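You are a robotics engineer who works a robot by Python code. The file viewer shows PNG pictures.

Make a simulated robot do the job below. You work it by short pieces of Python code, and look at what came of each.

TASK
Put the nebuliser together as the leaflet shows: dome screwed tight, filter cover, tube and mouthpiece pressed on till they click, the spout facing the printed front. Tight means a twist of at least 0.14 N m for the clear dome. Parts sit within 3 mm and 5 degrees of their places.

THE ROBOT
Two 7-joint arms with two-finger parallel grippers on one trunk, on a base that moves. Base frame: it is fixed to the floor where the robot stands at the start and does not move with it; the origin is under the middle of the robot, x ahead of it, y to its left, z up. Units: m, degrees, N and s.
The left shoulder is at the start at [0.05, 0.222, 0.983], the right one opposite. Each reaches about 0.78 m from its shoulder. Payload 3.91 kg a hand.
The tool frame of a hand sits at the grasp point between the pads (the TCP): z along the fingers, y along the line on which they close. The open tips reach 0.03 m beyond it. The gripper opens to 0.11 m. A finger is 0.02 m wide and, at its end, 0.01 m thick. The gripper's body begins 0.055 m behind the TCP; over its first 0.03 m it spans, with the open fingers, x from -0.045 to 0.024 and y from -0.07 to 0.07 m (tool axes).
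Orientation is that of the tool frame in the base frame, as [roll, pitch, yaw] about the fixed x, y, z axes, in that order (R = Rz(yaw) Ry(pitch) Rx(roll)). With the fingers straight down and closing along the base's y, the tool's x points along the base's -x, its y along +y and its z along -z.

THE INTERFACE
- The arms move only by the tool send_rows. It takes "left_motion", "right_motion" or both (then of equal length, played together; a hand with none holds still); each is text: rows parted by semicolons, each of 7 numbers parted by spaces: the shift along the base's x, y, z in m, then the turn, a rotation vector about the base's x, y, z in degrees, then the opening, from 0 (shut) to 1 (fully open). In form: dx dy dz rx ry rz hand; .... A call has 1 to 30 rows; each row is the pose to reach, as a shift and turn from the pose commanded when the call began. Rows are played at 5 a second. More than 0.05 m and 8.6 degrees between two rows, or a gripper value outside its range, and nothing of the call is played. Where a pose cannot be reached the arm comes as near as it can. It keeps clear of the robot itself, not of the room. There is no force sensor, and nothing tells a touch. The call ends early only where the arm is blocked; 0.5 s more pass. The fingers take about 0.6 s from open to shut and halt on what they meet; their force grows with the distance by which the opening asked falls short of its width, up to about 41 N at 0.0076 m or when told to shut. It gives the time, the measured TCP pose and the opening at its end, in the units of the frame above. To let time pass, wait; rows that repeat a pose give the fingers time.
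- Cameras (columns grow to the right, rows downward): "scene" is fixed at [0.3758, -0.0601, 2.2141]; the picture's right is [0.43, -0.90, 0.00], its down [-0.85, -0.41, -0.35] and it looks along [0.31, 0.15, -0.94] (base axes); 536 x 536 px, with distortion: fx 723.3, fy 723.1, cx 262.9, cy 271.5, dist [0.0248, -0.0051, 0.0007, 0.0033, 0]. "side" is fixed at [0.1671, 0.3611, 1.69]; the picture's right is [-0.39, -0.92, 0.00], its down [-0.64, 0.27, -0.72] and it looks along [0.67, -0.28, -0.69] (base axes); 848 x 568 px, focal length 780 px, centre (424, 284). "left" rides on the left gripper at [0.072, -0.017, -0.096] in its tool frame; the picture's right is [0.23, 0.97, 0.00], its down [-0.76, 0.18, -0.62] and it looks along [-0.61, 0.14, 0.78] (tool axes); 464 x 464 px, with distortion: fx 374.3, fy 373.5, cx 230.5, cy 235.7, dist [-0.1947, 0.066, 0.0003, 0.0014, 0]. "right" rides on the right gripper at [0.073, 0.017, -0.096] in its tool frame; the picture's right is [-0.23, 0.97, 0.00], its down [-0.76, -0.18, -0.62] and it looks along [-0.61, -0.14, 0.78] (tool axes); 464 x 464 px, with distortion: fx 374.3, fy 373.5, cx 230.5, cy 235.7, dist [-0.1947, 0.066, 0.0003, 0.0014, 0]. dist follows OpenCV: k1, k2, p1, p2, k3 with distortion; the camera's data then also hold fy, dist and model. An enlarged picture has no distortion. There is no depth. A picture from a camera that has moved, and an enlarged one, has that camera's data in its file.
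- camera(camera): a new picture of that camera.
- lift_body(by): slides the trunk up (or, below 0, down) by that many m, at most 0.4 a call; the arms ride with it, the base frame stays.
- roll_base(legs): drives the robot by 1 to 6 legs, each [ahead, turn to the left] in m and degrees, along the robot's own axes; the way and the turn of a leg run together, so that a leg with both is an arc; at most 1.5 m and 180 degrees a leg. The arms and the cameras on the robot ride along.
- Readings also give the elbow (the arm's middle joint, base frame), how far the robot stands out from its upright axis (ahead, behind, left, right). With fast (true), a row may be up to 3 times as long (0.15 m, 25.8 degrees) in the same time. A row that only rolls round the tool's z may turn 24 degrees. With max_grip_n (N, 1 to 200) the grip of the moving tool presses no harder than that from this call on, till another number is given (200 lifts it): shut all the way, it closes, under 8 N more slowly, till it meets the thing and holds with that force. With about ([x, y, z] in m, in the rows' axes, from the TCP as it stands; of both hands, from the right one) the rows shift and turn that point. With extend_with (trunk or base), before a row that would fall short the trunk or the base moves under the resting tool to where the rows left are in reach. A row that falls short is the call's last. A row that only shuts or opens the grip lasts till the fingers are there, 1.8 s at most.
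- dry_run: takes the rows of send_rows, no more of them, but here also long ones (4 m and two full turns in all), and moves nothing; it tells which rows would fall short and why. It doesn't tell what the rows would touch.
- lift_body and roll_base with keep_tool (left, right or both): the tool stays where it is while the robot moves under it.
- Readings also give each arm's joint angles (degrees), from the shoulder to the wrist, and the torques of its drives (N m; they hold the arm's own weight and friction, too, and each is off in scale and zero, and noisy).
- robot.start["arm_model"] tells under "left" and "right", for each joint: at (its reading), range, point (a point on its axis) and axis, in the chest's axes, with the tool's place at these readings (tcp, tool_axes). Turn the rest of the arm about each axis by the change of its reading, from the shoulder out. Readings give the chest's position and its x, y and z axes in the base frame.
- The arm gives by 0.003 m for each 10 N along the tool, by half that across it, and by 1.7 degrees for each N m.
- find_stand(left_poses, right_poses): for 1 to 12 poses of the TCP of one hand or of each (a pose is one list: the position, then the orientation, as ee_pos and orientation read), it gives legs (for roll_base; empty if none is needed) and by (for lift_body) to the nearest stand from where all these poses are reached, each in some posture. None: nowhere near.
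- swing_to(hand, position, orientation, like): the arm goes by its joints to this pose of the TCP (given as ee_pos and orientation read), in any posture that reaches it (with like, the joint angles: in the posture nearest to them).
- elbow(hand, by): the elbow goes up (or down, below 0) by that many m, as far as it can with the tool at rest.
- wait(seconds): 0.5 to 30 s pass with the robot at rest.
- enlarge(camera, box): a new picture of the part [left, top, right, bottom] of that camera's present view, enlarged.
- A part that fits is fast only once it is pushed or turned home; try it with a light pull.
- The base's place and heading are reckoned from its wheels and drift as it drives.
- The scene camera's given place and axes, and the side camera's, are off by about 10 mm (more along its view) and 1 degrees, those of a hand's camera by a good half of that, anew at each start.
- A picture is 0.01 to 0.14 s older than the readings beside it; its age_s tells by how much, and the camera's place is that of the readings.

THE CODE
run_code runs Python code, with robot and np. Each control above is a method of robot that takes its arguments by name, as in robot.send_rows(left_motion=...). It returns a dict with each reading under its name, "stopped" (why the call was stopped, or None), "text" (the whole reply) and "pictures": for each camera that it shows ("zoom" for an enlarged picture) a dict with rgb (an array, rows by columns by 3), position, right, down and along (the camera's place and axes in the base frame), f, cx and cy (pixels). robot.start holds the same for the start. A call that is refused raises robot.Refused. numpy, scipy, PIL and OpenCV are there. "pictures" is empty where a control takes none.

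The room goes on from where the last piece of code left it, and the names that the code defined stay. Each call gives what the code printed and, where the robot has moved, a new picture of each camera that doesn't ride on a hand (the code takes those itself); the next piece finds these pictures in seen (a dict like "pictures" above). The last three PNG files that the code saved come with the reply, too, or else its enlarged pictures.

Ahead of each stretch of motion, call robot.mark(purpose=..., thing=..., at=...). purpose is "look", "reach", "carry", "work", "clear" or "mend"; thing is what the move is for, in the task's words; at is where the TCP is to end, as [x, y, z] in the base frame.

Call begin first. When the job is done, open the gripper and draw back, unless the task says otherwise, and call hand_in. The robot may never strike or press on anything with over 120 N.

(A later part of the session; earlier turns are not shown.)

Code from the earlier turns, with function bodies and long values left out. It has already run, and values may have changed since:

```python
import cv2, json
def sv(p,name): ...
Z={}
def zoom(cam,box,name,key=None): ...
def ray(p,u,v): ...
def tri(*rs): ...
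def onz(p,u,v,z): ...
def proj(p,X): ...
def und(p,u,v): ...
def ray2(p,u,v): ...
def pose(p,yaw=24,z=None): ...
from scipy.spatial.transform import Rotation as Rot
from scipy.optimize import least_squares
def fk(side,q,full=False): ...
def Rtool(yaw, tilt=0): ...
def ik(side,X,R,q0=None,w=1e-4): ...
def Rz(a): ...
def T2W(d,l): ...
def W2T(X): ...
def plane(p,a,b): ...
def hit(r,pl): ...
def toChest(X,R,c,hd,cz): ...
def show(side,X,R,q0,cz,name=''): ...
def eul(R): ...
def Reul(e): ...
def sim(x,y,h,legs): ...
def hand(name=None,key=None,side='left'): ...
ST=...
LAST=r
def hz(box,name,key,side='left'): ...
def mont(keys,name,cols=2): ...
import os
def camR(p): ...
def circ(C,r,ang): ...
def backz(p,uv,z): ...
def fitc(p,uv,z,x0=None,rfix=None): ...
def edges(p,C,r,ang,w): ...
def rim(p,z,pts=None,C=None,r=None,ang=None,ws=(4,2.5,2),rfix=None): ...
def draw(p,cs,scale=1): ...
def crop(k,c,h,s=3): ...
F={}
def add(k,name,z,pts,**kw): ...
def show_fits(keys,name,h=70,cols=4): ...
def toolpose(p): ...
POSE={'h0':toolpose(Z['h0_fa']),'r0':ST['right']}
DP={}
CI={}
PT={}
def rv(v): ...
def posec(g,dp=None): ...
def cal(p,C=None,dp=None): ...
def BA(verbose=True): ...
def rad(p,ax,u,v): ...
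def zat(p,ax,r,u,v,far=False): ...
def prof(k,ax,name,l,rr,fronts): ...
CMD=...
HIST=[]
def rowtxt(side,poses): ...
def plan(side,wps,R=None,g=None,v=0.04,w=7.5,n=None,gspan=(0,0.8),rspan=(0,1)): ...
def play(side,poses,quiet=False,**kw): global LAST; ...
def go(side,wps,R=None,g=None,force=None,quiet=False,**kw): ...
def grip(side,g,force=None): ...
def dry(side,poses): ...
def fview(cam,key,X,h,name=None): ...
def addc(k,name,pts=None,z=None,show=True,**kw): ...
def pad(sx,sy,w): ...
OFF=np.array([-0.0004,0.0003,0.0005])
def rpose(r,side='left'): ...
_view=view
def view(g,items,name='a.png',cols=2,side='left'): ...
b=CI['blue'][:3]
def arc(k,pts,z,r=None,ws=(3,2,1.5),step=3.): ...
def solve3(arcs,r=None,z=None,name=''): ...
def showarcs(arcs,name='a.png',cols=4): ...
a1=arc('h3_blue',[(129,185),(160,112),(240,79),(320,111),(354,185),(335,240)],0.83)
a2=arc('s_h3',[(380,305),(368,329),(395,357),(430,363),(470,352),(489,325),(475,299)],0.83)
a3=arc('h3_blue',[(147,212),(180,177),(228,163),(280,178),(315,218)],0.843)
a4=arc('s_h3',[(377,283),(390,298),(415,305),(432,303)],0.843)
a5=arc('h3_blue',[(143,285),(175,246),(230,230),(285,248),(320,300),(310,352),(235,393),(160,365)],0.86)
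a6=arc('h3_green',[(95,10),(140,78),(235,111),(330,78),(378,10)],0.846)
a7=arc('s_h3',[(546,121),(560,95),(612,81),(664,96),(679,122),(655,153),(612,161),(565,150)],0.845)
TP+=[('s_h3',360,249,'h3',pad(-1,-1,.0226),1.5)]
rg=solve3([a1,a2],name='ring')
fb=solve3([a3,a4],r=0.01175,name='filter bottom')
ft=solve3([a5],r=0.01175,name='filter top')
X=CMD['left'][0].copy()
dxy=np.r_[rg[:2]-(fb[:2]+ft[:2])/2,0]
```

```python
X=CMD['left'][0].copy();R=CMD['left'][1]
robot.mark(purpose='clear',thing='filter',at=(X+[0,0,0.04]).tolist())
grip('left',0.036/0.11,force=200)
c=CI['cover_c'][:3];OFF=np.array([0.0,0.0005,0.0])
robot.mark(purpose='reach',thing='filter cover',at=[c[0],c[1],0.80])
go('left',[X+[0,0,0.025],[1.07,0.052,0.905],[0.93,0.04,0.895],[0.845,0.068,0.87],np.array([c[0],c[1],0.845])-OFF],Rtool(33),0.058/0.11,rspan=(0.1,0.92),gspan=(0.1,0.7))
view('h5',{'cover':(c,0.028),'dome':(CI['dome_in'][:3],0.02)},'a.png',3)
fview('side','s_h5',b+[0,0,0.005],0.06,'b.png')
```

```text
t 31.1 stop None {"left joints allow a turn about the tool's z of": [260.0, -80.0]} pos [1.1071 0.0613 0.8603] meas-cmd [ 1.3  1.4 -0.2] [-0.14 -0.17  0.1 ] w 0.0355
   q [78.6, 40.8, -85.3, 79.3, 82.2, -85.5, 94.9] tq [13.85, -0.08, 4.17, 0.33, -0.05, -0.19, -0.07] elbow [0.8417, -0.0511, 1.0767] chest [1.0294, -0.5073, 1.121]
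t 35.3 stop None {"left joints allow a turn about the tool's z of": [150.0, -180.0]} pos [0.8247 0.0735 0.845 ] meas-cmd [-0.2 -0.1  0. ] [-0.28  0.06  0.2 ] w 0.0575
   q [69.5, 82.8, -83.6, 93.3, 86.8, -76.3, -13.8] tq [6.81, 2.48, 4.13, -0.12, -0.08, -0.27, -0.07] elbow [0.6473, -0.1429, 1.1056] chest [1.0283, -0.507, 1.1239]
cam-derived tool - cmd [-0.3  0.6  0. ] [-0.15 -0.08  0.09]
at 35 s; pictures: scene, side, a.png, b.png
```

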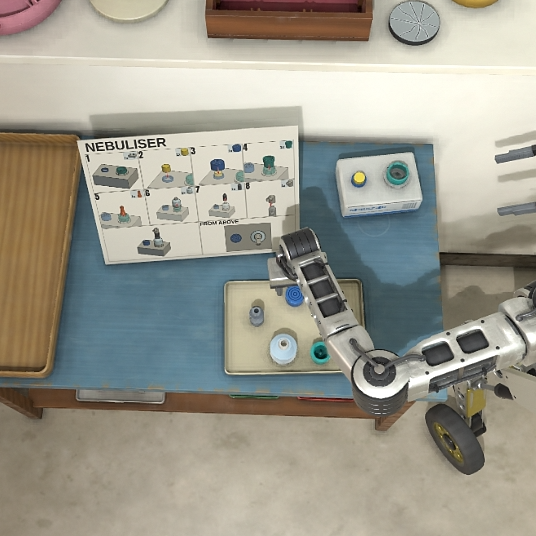

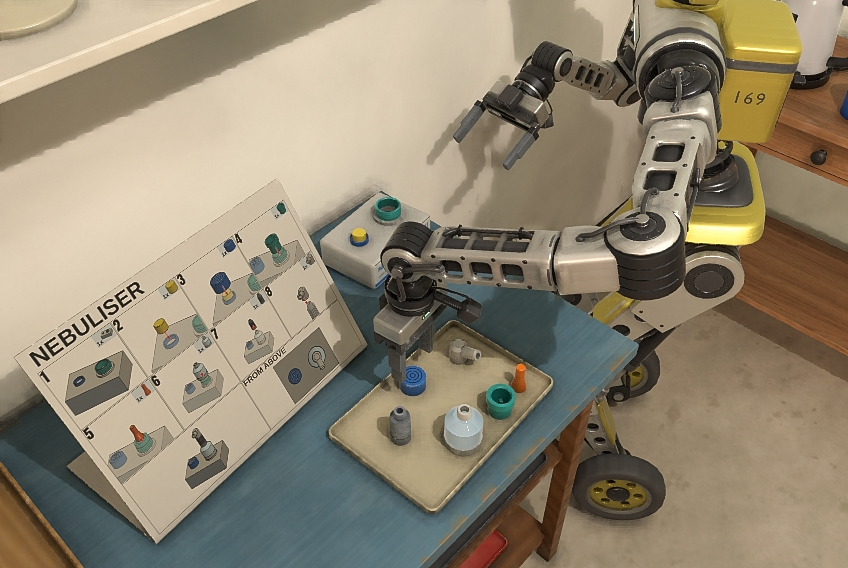

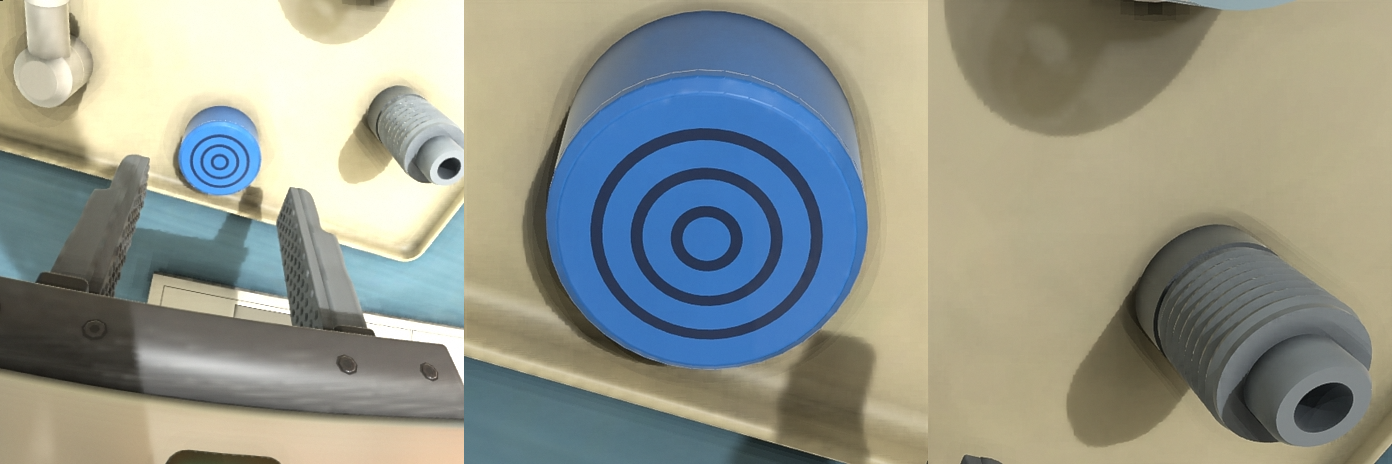

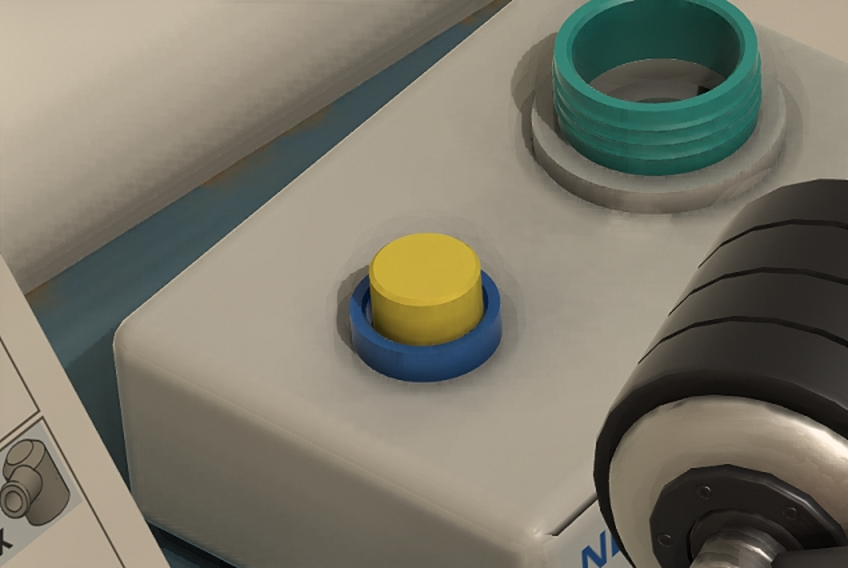

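```python
addc('h5_cover','cover_c',[(127,235),(359,238),(243,128),(243,340)],ws=(2,1.5))
addc('h5_dome','tube_in',[(366,410),(423,405),(400,383),(390,432)],ws=(3,2))
BA()
a=arc('s_h5',[(370,272),(385,298),(425,306),(465,297),(481,270)],0.836);showarcs([a])
print('filter top on axis',[round(zat(cal('s_h5'),CI['blue'],0.01175,426,306),4)], 'unit top',round(zat(cal('s_h5'),CI['blue'],0.016,427,382),4))
print('cover bottom',zat(cal('h5_cover'),CI['cover_c'],0.020,245,11),'seam',zat(cal('h5_cover'),CI['cover_c'],0.020,243,70))
```

```text
h5_cover cover_c [0.8242 0.0741 0.7871] 28.93 90 0.018
h5_dome tube_in [0.7446 0.1242 0.8248] 9.94 90 0.018
sc_base green_in max mm 0.32
sc_rf [-0.01, 0.055, 0.03] [-0.7 -3.4]
side [-33.3 -25.3   7. ] [0.2  0.44 0.59] sd [2.  2.9 2.4]
scene [-15.5 -30.3   0.8] [ 0.34 -0.16  1.04] sd [3.8 5.4 2.9]
left [10.3  3.5 -9.1] [-0.02  0.17 -0.18] sd [0.4 0.4 0.3]
h0 [ 0.1 -0.3 -0.6] [-0.01 -0.01 -0.01]
r0 [-0.2 -0.6 -0. ] [ 0.   -0.01  0.  ]
h1 [-0.1  0.1 -0.5] [-0.02  0.02  0.02]
h2 [-0.  0. -0.] [ 0. -0.  0.]
h3 [-0.2  0.7  1.4] [ 0.01  0.   -0.  ]
h4 [-0. -0. -0.] [-0. -0.  0.]
h5 [ 0.4  0.1 -0. ] [-0.   -0.02  0.01]
blue [1.1071 0.0604 0.8291] D 31.97 sd [0.5 0.5 0.7]
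cover_c [0.8247 0.0742 0.7872] D 28.92 sd [0.5 0.5 0.6]
cup_in [ 0.7334 -0.0268  0.798 ] D 28.3 sd [0.6 0.6 0.8]
dome_in [0.7067 0.0442 0.8349] D 12.3 sd [0.6 0.6 0.8]
filter [0.7218 0.1622 0.7806] D 23.51 sd [0.6 0.6 0.6]
green_in [ 1.1513 -0.0087  0.8443] D 36.91 sd [0.6 0.5 0.8]
tube_in [0.7451 0.1241 0.8249] D 9.91 sd [0.5 0.5 0.6]
tl [1.0414 0.0554 0.8166]
tr [ 1.126  -0.0767  0.817 ]
nozzle [ 0.7628 -0.0725  0.8094]
mouth [ 0.8495 -0.0108  0.7965]
spout [ 0.8157 -0.0282  0.797 ]
pin [ 0.7332 -0.0266  0.7887]
filter top on axis [np.float64(0.8387)] unit top 0.8212
cover bottom 0.7624026202962522 seam 0.7831512845583493
at 35 s; pictures: a.png
```

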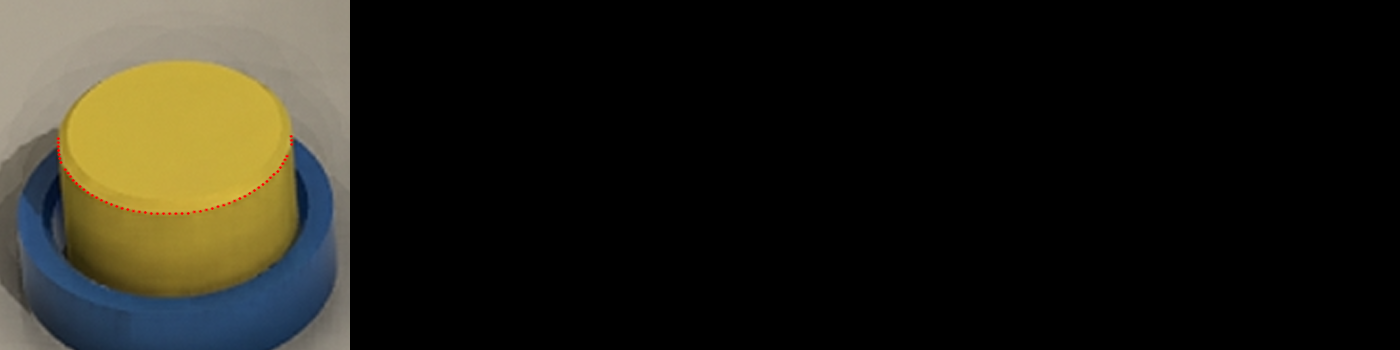

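```python
c=CI['cover_c'][:3]
err=posec('h5')[0]-CMD['left'][0];print(err)
go('left',[np.array([c[0],c[1],0.800])-err],g=0.052/0.11,v=0.02,quiet=True)
r=grip('left',0,force=35)
assert 0.036<r['left_grip_width']<0.042
X=CMD['left'][0].copy()
robot.mark(purpose='carry',thing='filter cover',at=[b[0],b[1],0.857])
go('left',[X+[0,0,0.035],[0.87,0.06,0.875],[0.98,0.045,0.90],[1.085,0.055,0.90],np.array([b[0],b[1],0.886])-[0.0011,0.0009,-0.0003]])
view('h6',{'blue':(b+[0,0,0.02],0.035)},'a.png',2)
fview('side','s_h6',b+[0,0,0.02],0.07,'b.png')
```

```text
[ 0.0003 -0.0001 -0.    ]
t 36.8 stop None {"left joints allow a turn about the tool's z of": [150.0, -180.0]} pos [0.8247 0.0729 0.8004] meas-cmd [ 0.3 -1.3  0.4] [-0.05  0.08  0.3 ] w 0.0525
t 37.5 stop None {"left joints allow a turn about the tool's z of": [150.0, -180.0]} pos [0.8247 0.0734 0.8008] meas-cmd [ 0.3 -0.8  0.8] [-0.05  0.08  0.3 ] w 0.0393
   q [64.7, 80.3, -85.7, 90.3, 85.5, -69.4, -13.8] tq [7.09, 3.93, 4.24, 0.06, -0.05, -0.26, -0.07] elbow [0.6535, -0.1373, 1.0957] chest [1.0283, -0.5069, 1.1239]
t 40.3 stop None {"left joints allow a turn about the tool's z of": [180.0, -160.0]} pos [1.1059 0.0598 0.8871] meas-cmd [0.9 0.  0.8] [-0.05  0.08  0.3 ] w 0.0393
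   q [80.1, 41.3, -83.8, 80.7, 82.8, -88.6, 14.7] tq [13.66, -0.6, 4.16, 0.28, -0.08, -0.14, -0.13] elbow [0.8389, -0.0529, 1.0848] chest [1.0281, -0.5075, 1.1246]
cam-derived tool - cmd [-0.5 -0.7 -1. ] [0.   0.12 0.16]
at 40 s; pictures: scene, side, a.png, b.png
```

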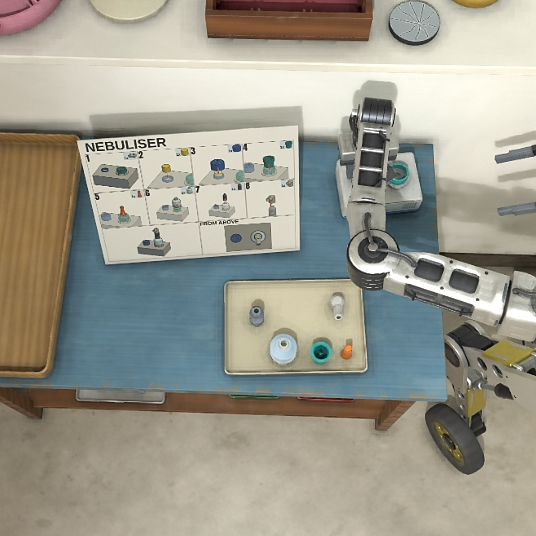

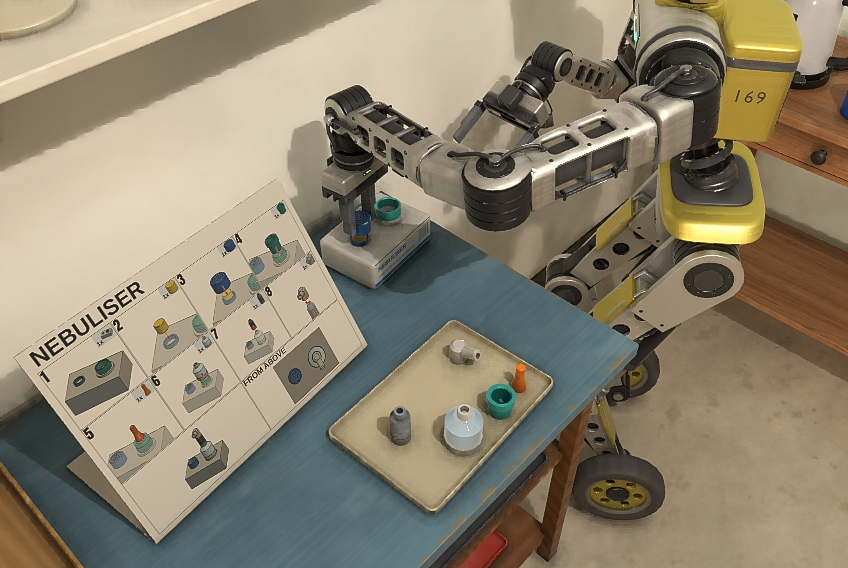

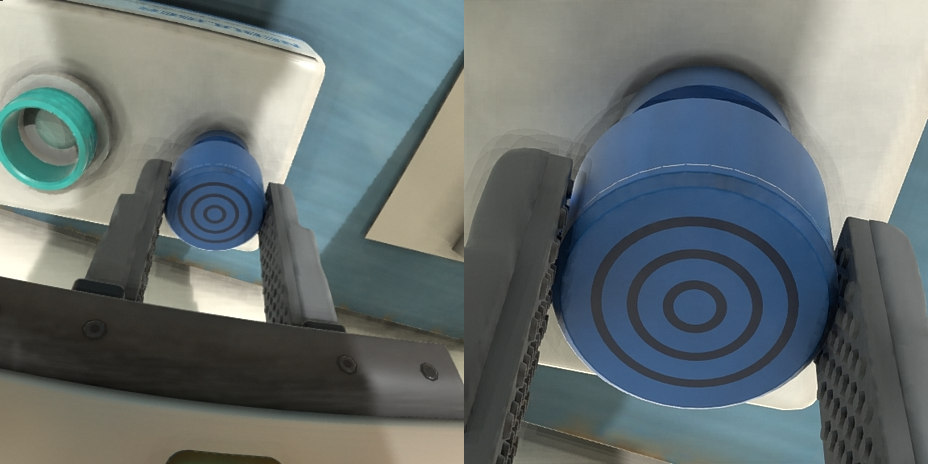

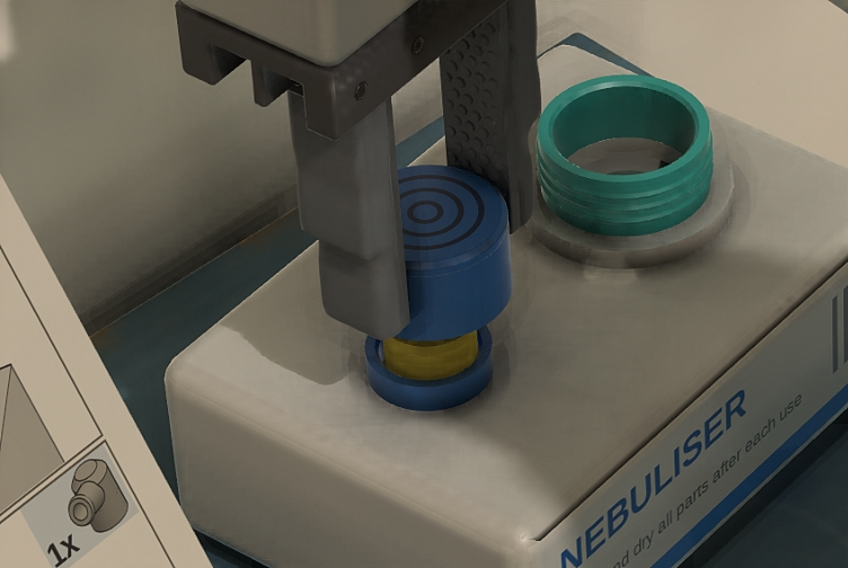

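```python
q=hz([0,80,110,200],'x.png','h6_green');q['pose']='h6';os.remove('x.png')
addc('h6_green','green_in',ws=(5,3,2))
a1=arc('h6_blue',[(127,300),(160,240),(231,216),(305,242),(335,305),(300,365),(230,387),(155,360),(128,310)],0.873,ws=(2,1.5))
a2=arc('s_h6',[(403,177),(430,174),(470,186),(486,212),(468,240),(430,250),(408,247)],0.873,ws=(2,1.5))
a3=arc('s_h6',[(368,338),(370,362),(395,382),(430,388),(470,377),(492,350),(487,330)],0.829)
a4=arc('s_h6',[(410,341),(440,341),(480,329),(508,300)],0.85)
a5=arc('h6_blue',[(122,170),(165,117),(238,98),(315,120),(360,185)],0.85)
a6=arc('h6_blue',[(175,108),(200,92),(240,85),(285,96),(310,117)],0.829)
a7=arc('s_h6',[(368,375),(390,401),(430,411),(470,401),(491,375)],0.82)
showarcs([a1,a2,a3,a4,a5,a6,a7,dict(F[('h6_green','green_in')],k='h6_green')])
F[('h6_blue','cov6')]=a1;F[('s_h6','cov6')]=a2;F[('s_h6','blue')]=a3
BA()
ct=solve3([a1,a2],name='cover top');cb=solve3([a4,a5],r=0.020,name='cover bottom');rg=solve3([a3,a6],r=0.016,name='ring');solve3([a7],r=0.016,z=0.8195,name='ring foot')
print(posec('h6')[0])
```

```text
Traceback (most recent call last):
  File "code23", line 4, in addc
    if pts is None: F[(k,name)]=o=rim(c,None,C=CI[name][:3],r=CI[name][3],**kw)
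                                  ~~~^^^^^^^^^^^^^^^^^^^^^^^^^^^^^^^^^^^^^^^^^^
  File "code17", line 36, in rim
    uv=edges(p,C,r,ang,w);C,r,res=fitc(p,uv,z,[C[0],C[1],r],rfix)
                                  ~~~~^^^^^^^^^^^^^^^^^^^^^^^^^^^
  File "code17", line 9, in fitc
    X=backz(p,uv,z)[:,:2]
      ~~~~~^^^^^^^^
  File "code17", line 7, in backz
    o=np.array(p['position']);return o+d*((z-o[2])/d[:,2])[:,None]
                                           ~^~~~~
TypeError: unsupported operand type(s) for -: 'NoneType' and 'float'
at 40 s; pictures: 089_zoom.png
```

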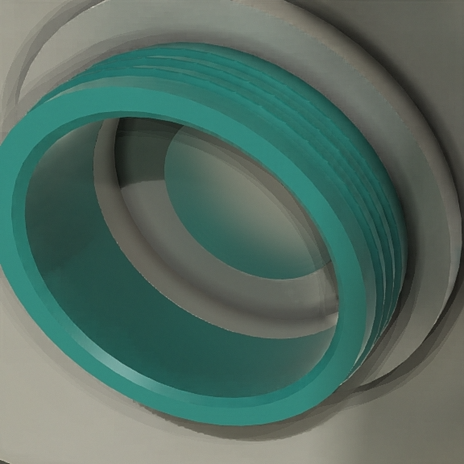

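```python
def addc(k,name,pts=None,z=None,**kw):
    c=cal(k)
    if pts is None: F[(k,name)]=o=rim(c,CI[name][2],C=CI[name][:3],r=CI[name][3],**kw)
    else: F[(k,name)]=o=rim(c,CI[name][2] if z is None else z,pts,**kw)
    o['k']=k;print(k,name,o['C'],round(o['r']*2000,2),o['n'],round(o['res'],3));return o
a8=addc('h6_green','green_in',[(26,200),(115,117),(250,160),(339,305),(225,397),(80,325)],ws=(4,3,2))
a1=arc('h6_blue',[(127,300),(160,240),(231,216),(305,242),(335,305),(300,365),(230,387),(155,360),(128,310)],0.873,ws=(2,1.5))
a2=arc('s_h6',[(403,177),(430,174),(470,186),(486,212),(468,240),(430,250),(408,247)],0.873,ws=(2,1.5))
a3=arc('s_h6',[(368,338),(370,362),(395,382),(430,388),(470,377),(492,350),(487,330)],0.829)
a4=arc('s_h6',[(410,341),(440,341),(480,329),(508,300)],0.85)
a5=arc('h6_blue',[(122,170),(165,117),(238,98),(315,120),(360,185)],0.85)
a6=arc('h6_blue',[(175,108),(200,92),(240,85),(285,96),(310,117)],0.829)
a7=arc('s_h6',[(368,375),(390,401),(430,411),(470,401),(491,375)],0.82)
showarcs([a1,a2,a3,a4,a5,a6,a7,a8])
F[('h6_blue','cov6')]=a1;F[('s_h6','cov6')]=a2;F[('s_h6','blue')]=a3
BA()
ct=solve3([a1,a2],name='cover top');cb=solve3([a4,a5],r=0.020,name='cover bottom');rg=solve3([a3,a6],r=0.016,name='ring');solve3([a7],r=0.016,z=0.8195,name='ring foot')
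print(posec('h6')[0])
```

```text
h6_green green_in [ 1.1521 -0.0073  0.8443] 36.95 85 0.022
sc_base green_in max mm 0.33
sc_rf [-0.01, 0.055, 0.03] [-0.6 -3. ]
side [-33.7 -26.    7.3] [0.23 0.43 0.63] sd [1.9 2.8 2.3]
scene [-15.7 -31.    0.9] [ 0.36 -0.17  1.07] sd [3.7 5.1 2.9]
left [10.3  3.5 -9.1] [-0.02  0.16 -0.18] sd [0.4 0.4 0.3]
h0 [ 0.2 -0.  -0.5] [-0.02 -0.02  0.01]
r0 [-0.1 -0.4  0. ] [ 0.   -0.01  0.  ]
h1 [-0.1  0.3 -0.6] [-0.03  0.02  0.03]
h2 [-0.  0. -0.] [ 0.  0. -0.]
h3 [-0.1  1.   1.4] [ 0.01  0.   -0.  ]
h4 [0. 0. 0.] [-0.  0.  0.]
h5 [0.5 0.2 0. ] [ 0.   -0.03  0.03]
h6 [-0.4 -1.1 -0.1] [-0.    0.01 -0.03]
blue [1.1072 0.0607 0.8291] D 31.97 sd [0.5 0.5 0.6]
cov6 [1.106  0.0592 0.8726] D 29.0 sd [0.5 0.5 0.6]
cover_c [0.8247 0.0744 0.7871] D 28.94 sd [0.5 0.5 0.6]
cup_in [ 0.7335 -0.0267  0.7979] D 28.31 sd [0.6 0.6 0.8]
dome_in [0.7067 0.0442 0.8349] D 12.3 sd [0.6 0.6 0.8]
filter [0.7218 0.1623 0.7805] D 23.52 sd [0.6 0.6 0.6]
green_in [ 1.1515 -0.0084  0.8443] D 36.93 sd [0.5 0.5 0.6]
tube_in [0.7451 0.1242 0.8249] D 9.91 sd [0.5 0.5 0.6]
tl [1.0415 0.0557 0.8165]
tr [ 1.1263 -0.0764  0.8169]
nozzle [ 0.7629 -0.0724  0.8093]
mouth [ 0.8496 -0.0107  0.7964]
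spout [ 0.8158 -0.028   0.7969]
pin [ 0.7333 -0.0265  0.7886]
cover top [1106.    59.2  872.6] D 28.99 rms 0.025
cover bottom [1105.7   59.   848.4] D 40.0 rms 0.078
ring [1107.3   60.6  829.1] D 32.0 rms 0.037
ring foot [1108.9   60.1  819.5] D 32.0 rms 0.037
[1.1055 0.0587 0.887 ]
at 40 s; pictures: a.png
```

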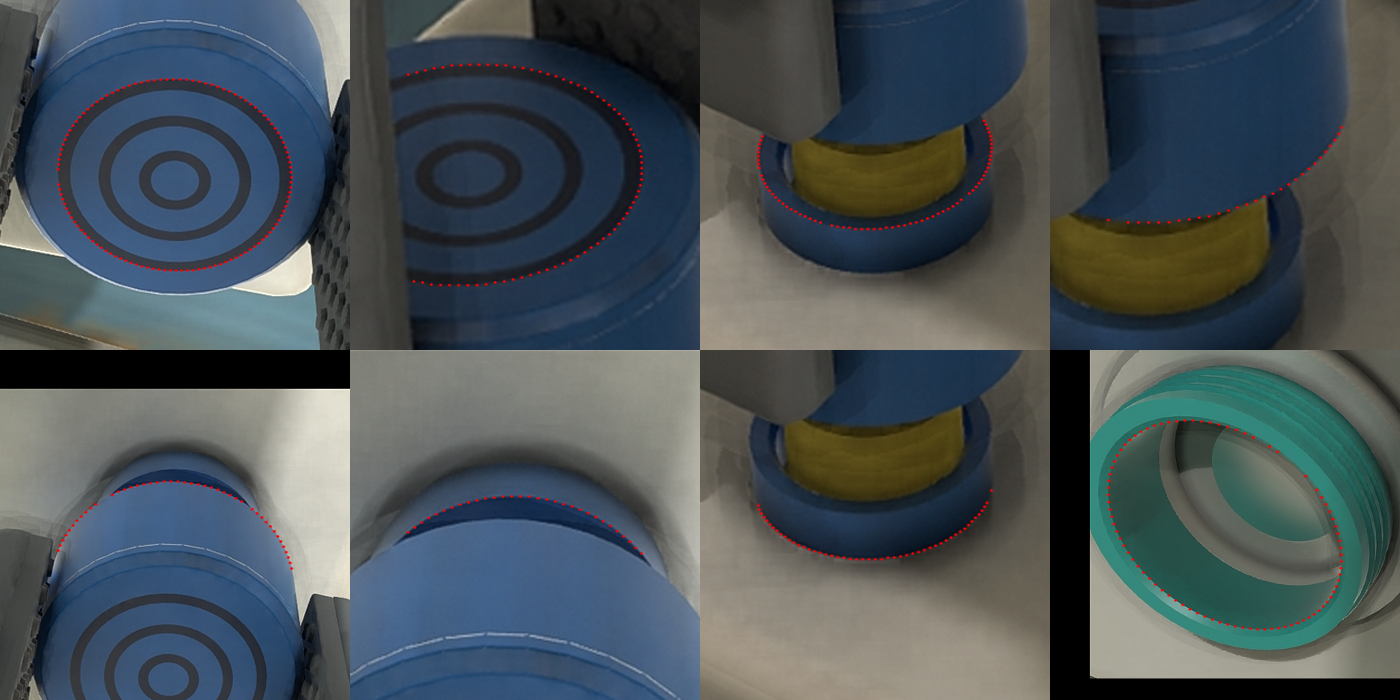

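```python
X=CMD['left'][0].copy();dxy=np.array([0.0014,0.0015,0]);X6=X.copy()
robot.mark(purpose='work',thing='filter cover',at=[b[0],b[1],0.859])
go('left',[X+dxy+[0,0,-0.008],X+dxy+[0,0,-0.0276]],n=7)
view('h7',{'blue':(b+[0,0,0.005],0.035)},'a.png',2)
fview('side','s_h7',b+[0,0,0.01],0.07,'b.png')
def covertop(g,zg,ks='s_'):
    # cover's printed ring in the side picture; axis taken as the socket's
    c=cal(ks+g);best=None
    for z in np.arange(zg-0.004,zg+0.008,0.001):
        try: o=rim(c,z,C=np.r_[CI['blue'][:2],z],r=0.01447,ang=np.arange(-150,-30+130,4.)-100,ws=(1.5,1.2))
        except Exception: continue
        sc=o['res']+abs(o['r']-0.01447)*1e3
        if o['n']>20 and (best is None or sc<best[0]): best=(sc,o)
    o=best[1];o['k']=ks+g;return o
```

```text
t 41.7 stop None {"left joints allow a turn about the tool's z of": [180.0, -160.0]} pos [1.1066 0.0604 0.8597] meas-cmd [ 0.2 -0.9  1. ] [-0.  -0.   0.3] w 0.0393
   q [77.4, 40.4, -84.3, 78.9, 81.1, -85.7, 13.9] tq [12.24, -0.03, 3.98, -0.31, -0.17, -0.08, -0.1] elbow [0.8416, -0.0551, 1.0751] chest [1.028, -0.5077, 1.1246]
cam-derived tool - cmd [-1.2 -0.3  2.7] [ 0.1  -0.09  0.17]
at 42 s; pictures: scene, side, a.png, b.png
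```

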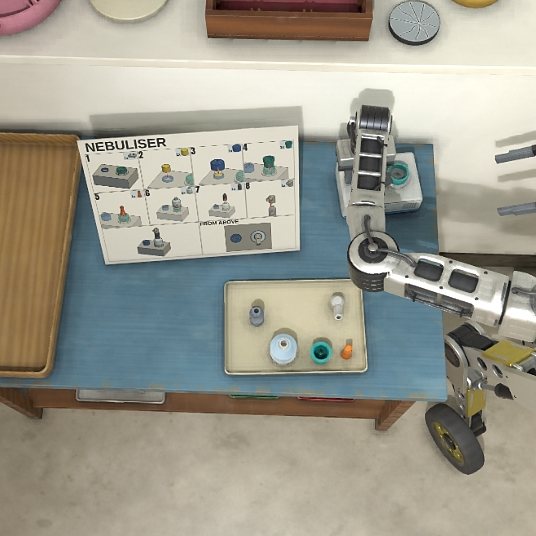

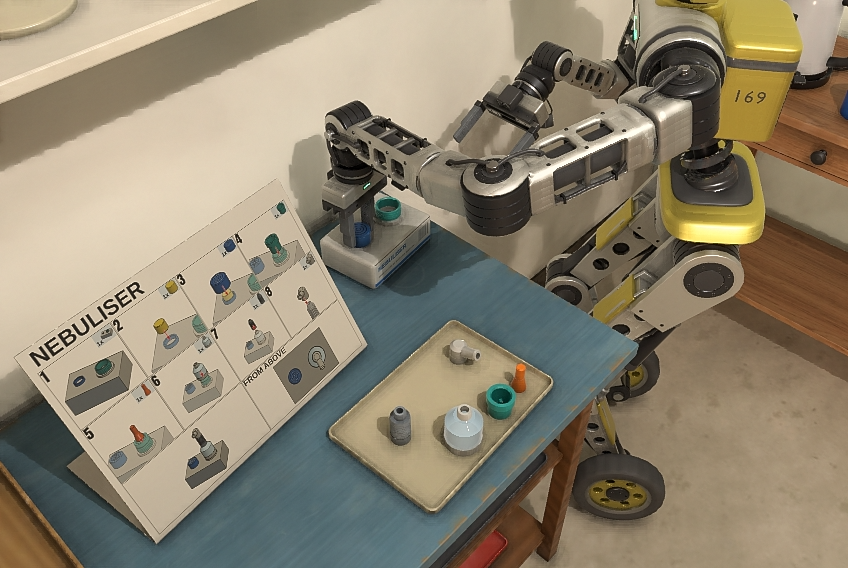

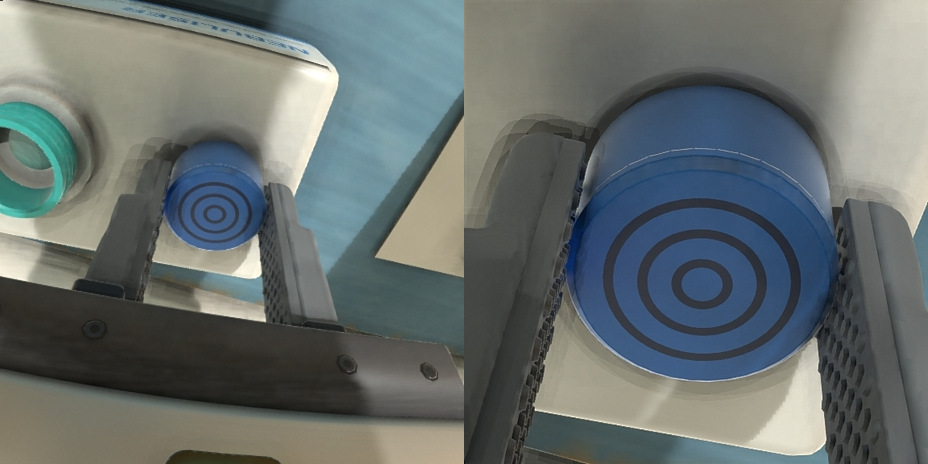

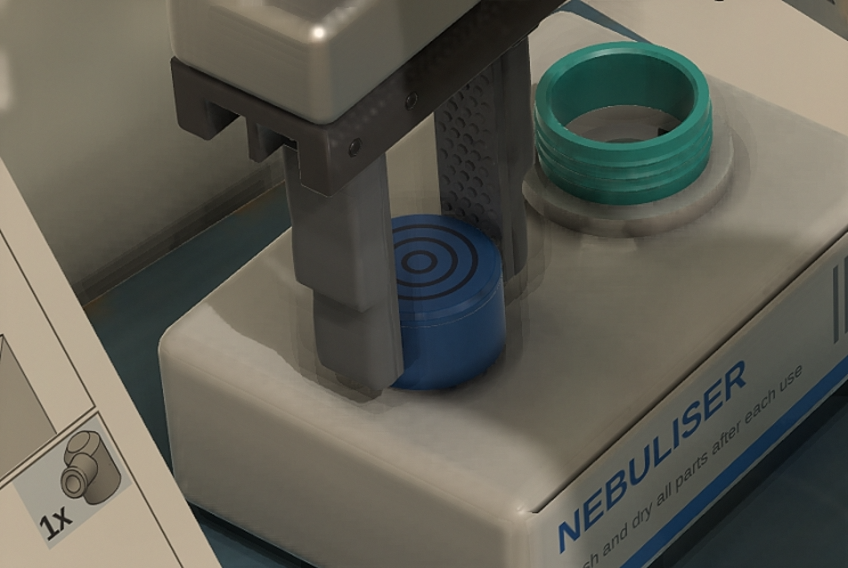

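```python
def covz(k,zg):
    c=cal(k);o=rim(c,zg,C=np.r_[CI['blue'][:2],zg],r=0.01447,ang=np.arange(-130,-40+90,3.)-60,ws=(3,2,1.5));o['k']=k;return o
def zonaxis(o,ax,r):
    c=cal(o['k']);s=least_squares(lambda v:(np.hypot(*(backz(c,o['uv'],v[0])[:,:2]-np.array(ax[:2])).T)-r)*1e3,[o['C'][2]],x_scale=1e-3,loss='soft_l1',f_scale=0.1);return round(s.x[0]*1e3,2),round(float(np.std(s.fun)),3)
a1=arc('s_h7',[(395,226),(422,223),(462,235),(479,261),(461,289),(422,299),(400,296)],0.845,ws=(2,1.5));print('before',zonaxis(a1,CI['blue'],0.01447))
X7=CMD['left'][0].copy()
ps=plan('left',[X7+[0,0,-0.009]],n=4);play('left',ps+[ps[-1]])
view('h8',{'blue':(b+[0,0,0.005],0.035)},'a.png',2)
fview('side','s_h8',b+[0,0,0.01],0.07,'b.png')
a2=arc('s_h8',[(395,227),(422,224),(462,236),(479,262),(461,290),(422,300),(400,297)],0.845,ws=(2,1.5));print('pressed',zonaxis(a2,CI['blue'],0.01447))
showarcs([a1,a2],'c.png')
```

```text
before (np.float64(846.32), 0.168)
t 42.8 stop None {"left joints allow a turn about the tool's z of": [180.0, -160.0]} pos [1.1069 0.0599 0.8589] meas-cmd [ 0.5 -1.4  9.2] [-0.  -0.   0.3] w 0.0393
   q [77.1, 40.2, -84.1, 78.4, 81.0, -85.6, 13.6] tq [5.52, -0.85, 1.05, -1.31, -0.46, 0.92, -0.08] elbow [0.8437, -0.0528, 1.0728] chest [1.0282, -0.5086, 1.1241]
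cam-derived tool - cmd [-0.2 -0.1  8.4] [ 0.08 -0.15  0.21]
pressed (np.float64(845.52), 0.581)
at 43 s; pictures: scene, side, a.png, b.png, c.png
```

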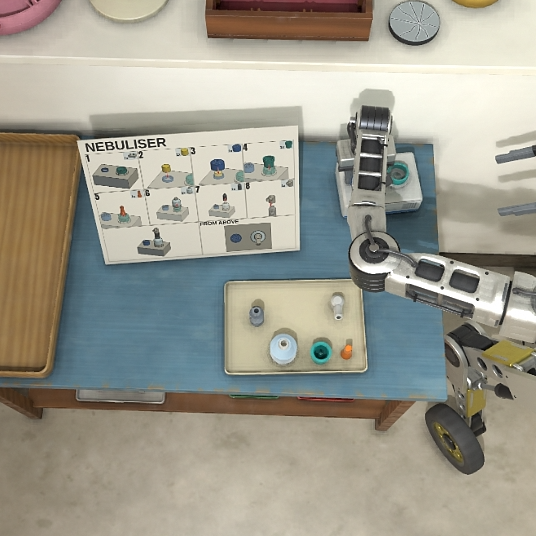

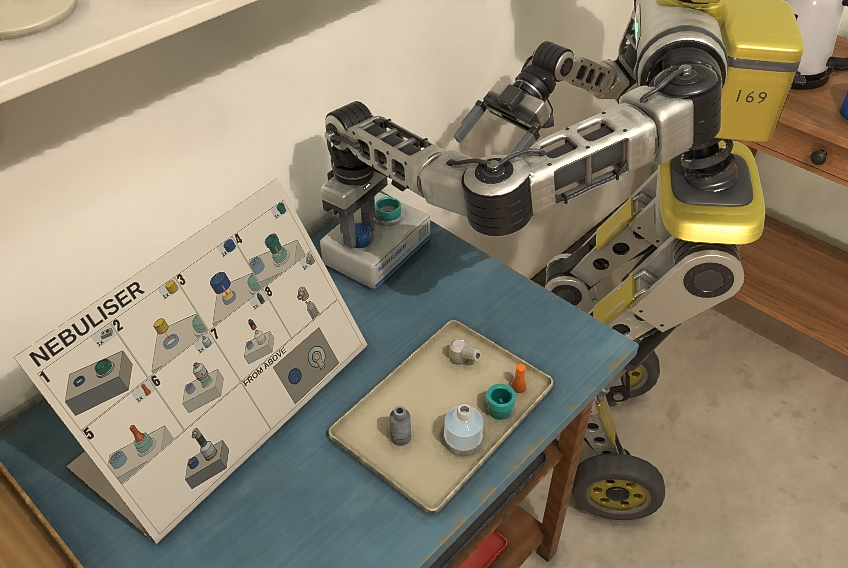

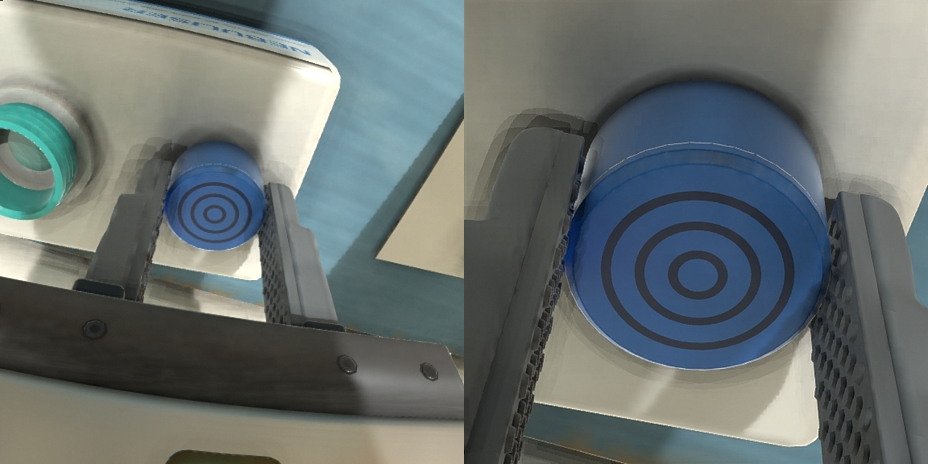

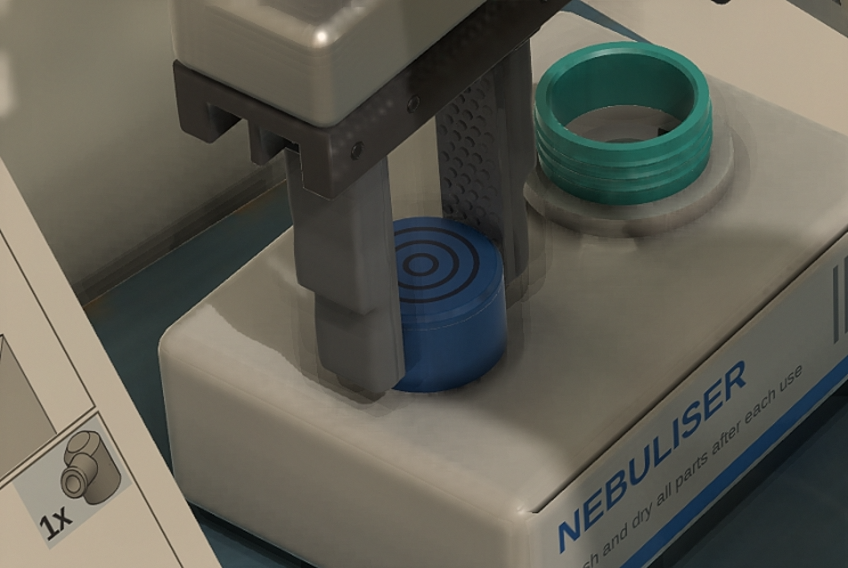

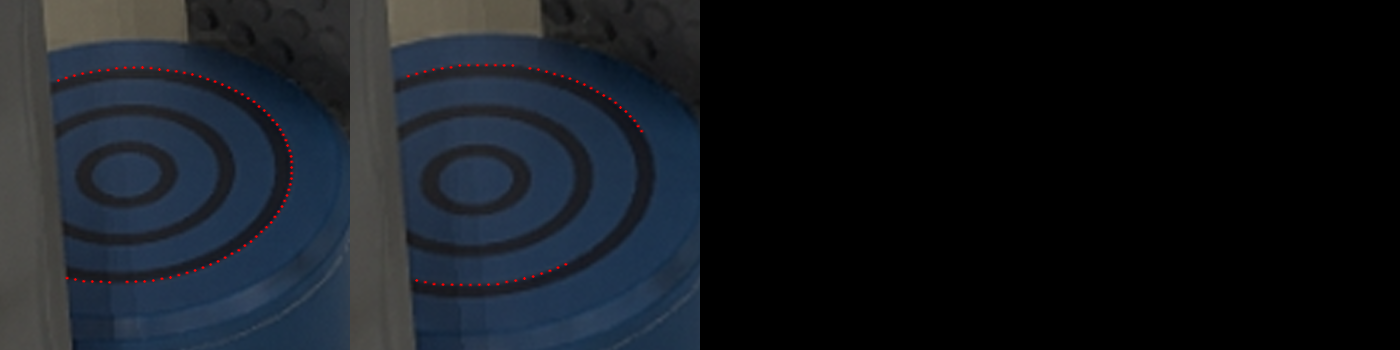

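```python
P8=[(396,229),(423,226),(463,238),(480,264),(462,293),(423,303),(401,300)]
a2=arc('s_h8',P8,0.845,ws=(2,1.5));print('pressed',zonaxis(a2,CI['blue'],0.01447))
ps=plan('left',[X7+[0,0,0.0012]],n=4);play('left',ps+[ps[-1]])
fview('side','s_h9',b+[0,0,0.01],0.07,'b.png')
a3=arc('s_h9',P8,0.845,ws=(2,1.5));print('pulled',zonaxis(a3,CI['blue'],0.01447))
def shift(k1,k2,box):
    l,t,r_,b_=box;A=cv2.cvtColor(Z[k1]['rgb'],cv2.COLOR_RGB2GRAY).astype(np.float32);B=cv2.cvtColor(Z[k2]['rgb'],cv2.COLOR_RGB2GRAY).astype(np.float32);m=14
    R=cv2.matchTemplate(B[t-m:b_+m,l-m:r_+m],A[t:b_,l:r_],cv2.TM_CCOEFF_NORMED);j,i=np.unravel_index(R.argmax(),R.shape)
    sub=lambda a,b,c:0.5*(a-c)/(a-2*b+c)
    try: return round(float(i-m+sub(*R[j,i-1:i+2])),2),round(float(j-m+sub(*R[j-1:j+2,i])),2),round(float(R.max()),3)
    except Exception: return i-m,j-m,R.max()
print('cover',shift('s_h8','s_h9',(405,235,480,300)),'unit text',shift('s_h8','s_h9',(560,400,720,540)),'green',shift('s_h8','s_h9',(560,50,720,200)))
showarcs([a2,a3],'c.png')
```

```text
pressed (np.float64(845.41), 0.046)
t 43.9 stop None {"left joints allow a turn about the tool's z of": [180.0, -160.0]} pos [1.1069 0.0599 0.8589] meas-cmd [ 0.5 -1.4 -1. ] [-0.  -0.   0.3] w 0.0393
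   q [77.1, 40.4, -84.0, 78.9, 80.9, -85.8, 13.9] tq [13.74, 0.38, 4.03, -0.03, -0.46, -0.22, -0.04] elbow [0.8397, -0.0553, 1.0716] chest [1.0278, -0.5066, 1.1252]
pulled (np.float64(845.44), 0.058)
cover (-0.13, -0.12, 0.987) unit text (-0.02, -0.0, 0.993) green (0.0, 0.0, 0.998)
at 44 s; pictures: scene, side, b.png, c.png
```

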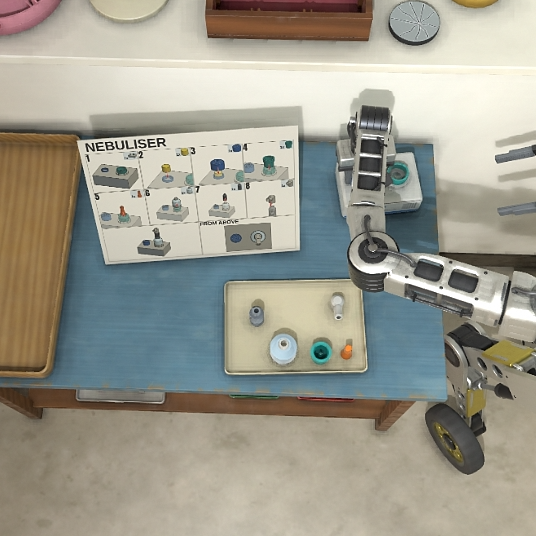

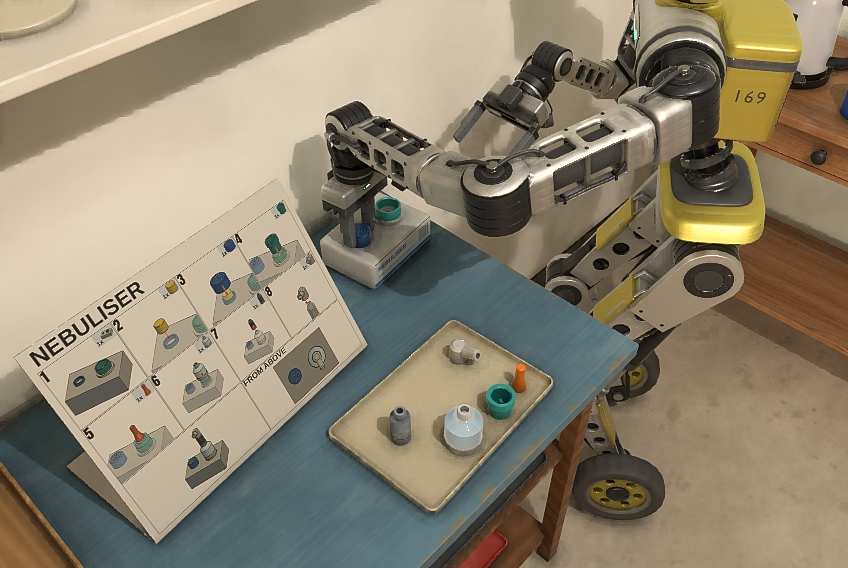

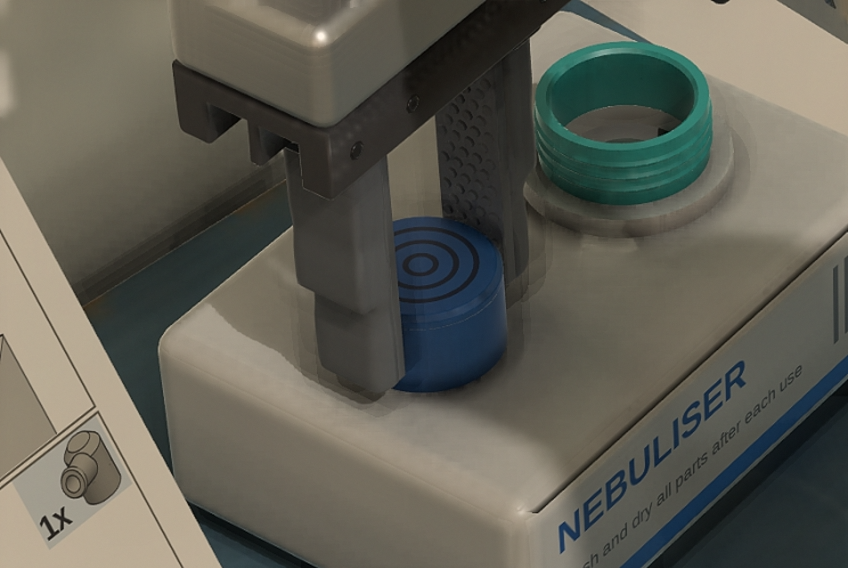

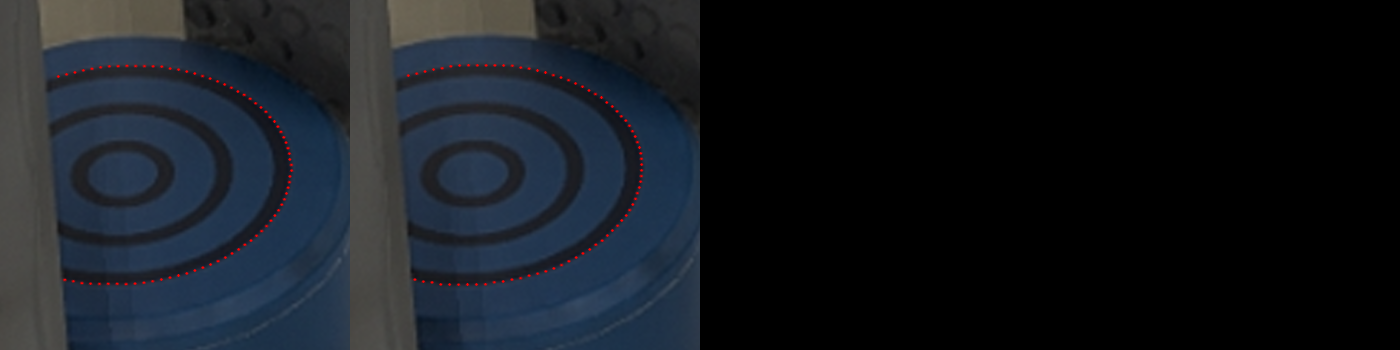

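```python
ps=plan('left',[X7+[0,0,0.0032]],n=2);play('left',ps+[ps[-1]])
fview('side','s_h10',b+[0,0,0.01],0.07,'b.png')
print('cover',shift('s_h8','s_h10',(405,235,480,300)),'unit text',shift('s_h8','s_h10',(560,400,720,540)),'green',shift('s_h8','s_h10',(560,50,720,200)),'finger',shift('s_h8','s_h10',(290,130,390,330)))
def jac(side,q):
    X,R,pts=fk(side,q,True);J=[]
    for i in range(7):
        q2=np.array(q,float);q2[i]+=0.01;X2,R2=fk(side,q2);J.append(np.r_[X2-X,Rot.from_matrix(R2@R.T).as_rotvec()]/np.radians(0.01))
    return np.array(J).T
def force(r,r0,side='left'):
    J=jac(side,r[side+'_joint angles']);dt=np.array(r[side+'_joint torques'])-np.array(r0[side+'_joint torques'])
    w=1/np.array([.5,.5,.2,.3,.1,.1,.05]);return np.linalg.lstsq(J[:3].T*w[:,None],dt*w,rcond=None)[0].round(1)
for h in HIST[-5:]: print(force(h[4],HIST[-5][4]))
```

```text
t 44.6 stop None {"left joints allow a turn about the tool's z of": [180.0, -160.0]} pos [1.1069 0.06   0.8589] meas-cmd [ 0.5 -1.3 -3. ] [-0.05  0.08  0.3 ] w 0.0393
   q [77.1, 40.3, -84.0, 78.9, 80.9, -85.8, 13.9] tq [16.66, 0.25, 5.03, -0.48, -0.46, -0.13, -0.15] elbow [0.8397, -0.0553, 1.0716] chest [1.0276, -0.5065, 1.1253]
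cover (-0.19, -0.15, 0.983) unit text (-0.03, -0.0, 0.992) green (-0.01, 0.0, 0.997) finger (-0.44, -0.09, 0.982)
[0. 0. 0.]
[ 0.7  0.4 -1.6]
[  5.8  -1.5 -16.4]
[ 0.8  1.7 -0.2]
[1.4 1.8 3.6]
at 45 s; pictures: scene, side, b.png
```

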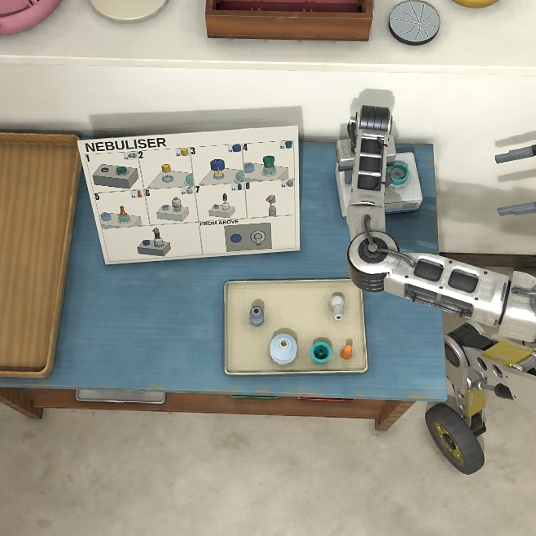

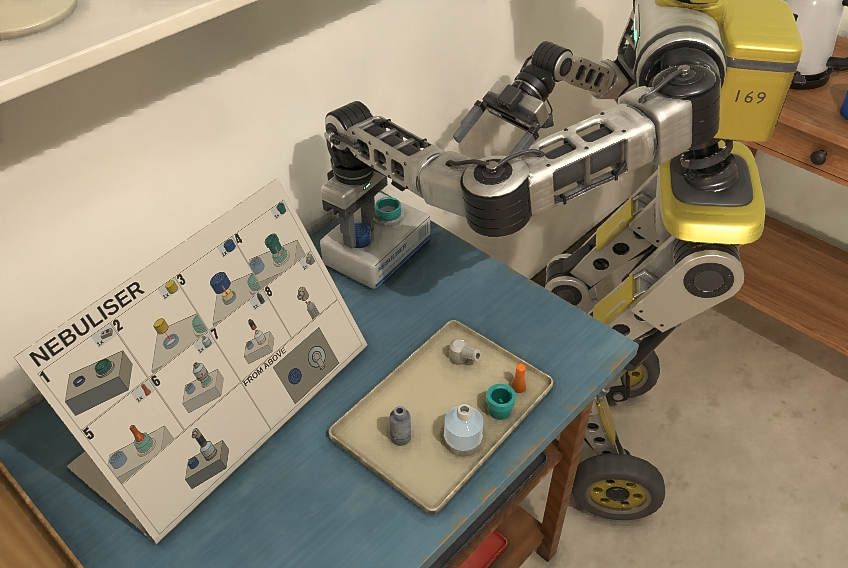

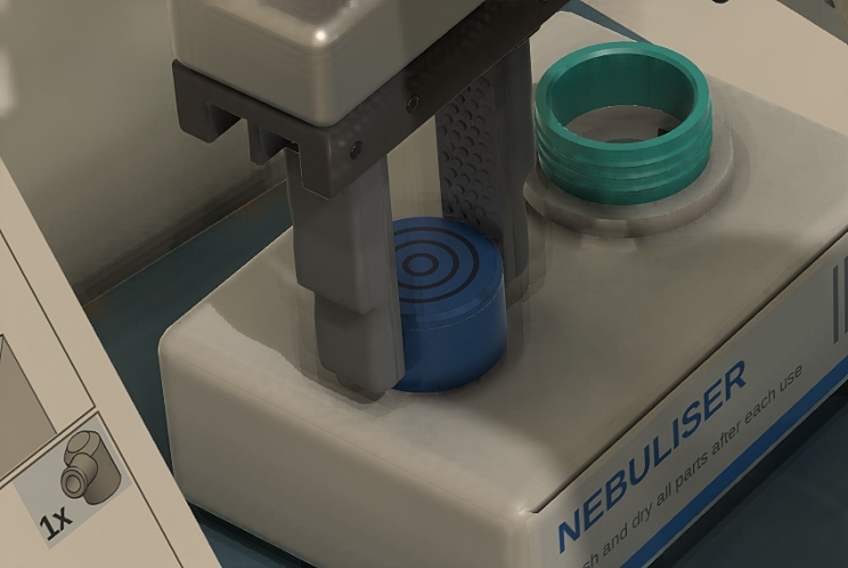

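```python
robot.mark(purpose='clear',thing='filter cover',at=(X7+[0,0,0.04]).tolist())
R=CMD['left'][1]
play('left',[(X7+[0,0,0.001],R,0.0),(X7+[0,0,0.001],R,0.054/0.11)],quiet=True,max_grip_n=200)
u=CI['cup_in'][:3]
robot.mark(purpose='reach',thing='green cup',at=[u[0],u[1],0.8195])
go('left',[X7+[0,0,0.03],[1.06,0.05,0.905],[0.85,-0.005,0.895],[0.75,-0.025,0.875],[u[0],u[1]+0.0003,0.852]],g=0.056/0.11)
view('h11',{'cup':(u,0.028),'nozzle':(PT['nozzle']-[0,0,0.015],0.03),'dome':(CI['dome_in'][:3],0.02)},'a.png',2)
fview('side','s_h11',b+[0.02,-0.03,0.005],0.07,'b.png')
```

```text
t 45.5 stop None {"left joints allow a turn about the tool's z of": [180.0, -160.0]} pos [1.1058 0.0603 0.8607] meas-cmd [-0.6 -1.   1. ] [-0.05  0.08  0.3 ] w 0.0543
t 48.7 stop None {"left joints allow a turn about the tool's z of": [150.0, -190.0]} pos [ 0.7333 -0.0256  0.8519] meas-cmd [-0.2  0.8 -0.1] [0.08 0.05 0.3 ] w 0.0556
   q [72.3, 108.5, -92.9, 113.4, 87.1, -69.6, -19.2] tq [0.42, 1.96, 4.19, -0.2, -0.09, -0.22, -0.06] elbow [0.584, -0.2528, 1.1459] chest [1.0273, -0.5069, 1.1212]
cam-derived tool - cmd [-1.   1.   0.3] [0.14 0.02 0.17]
at 49 s; pictures: scene, side, a.png, b.png
```

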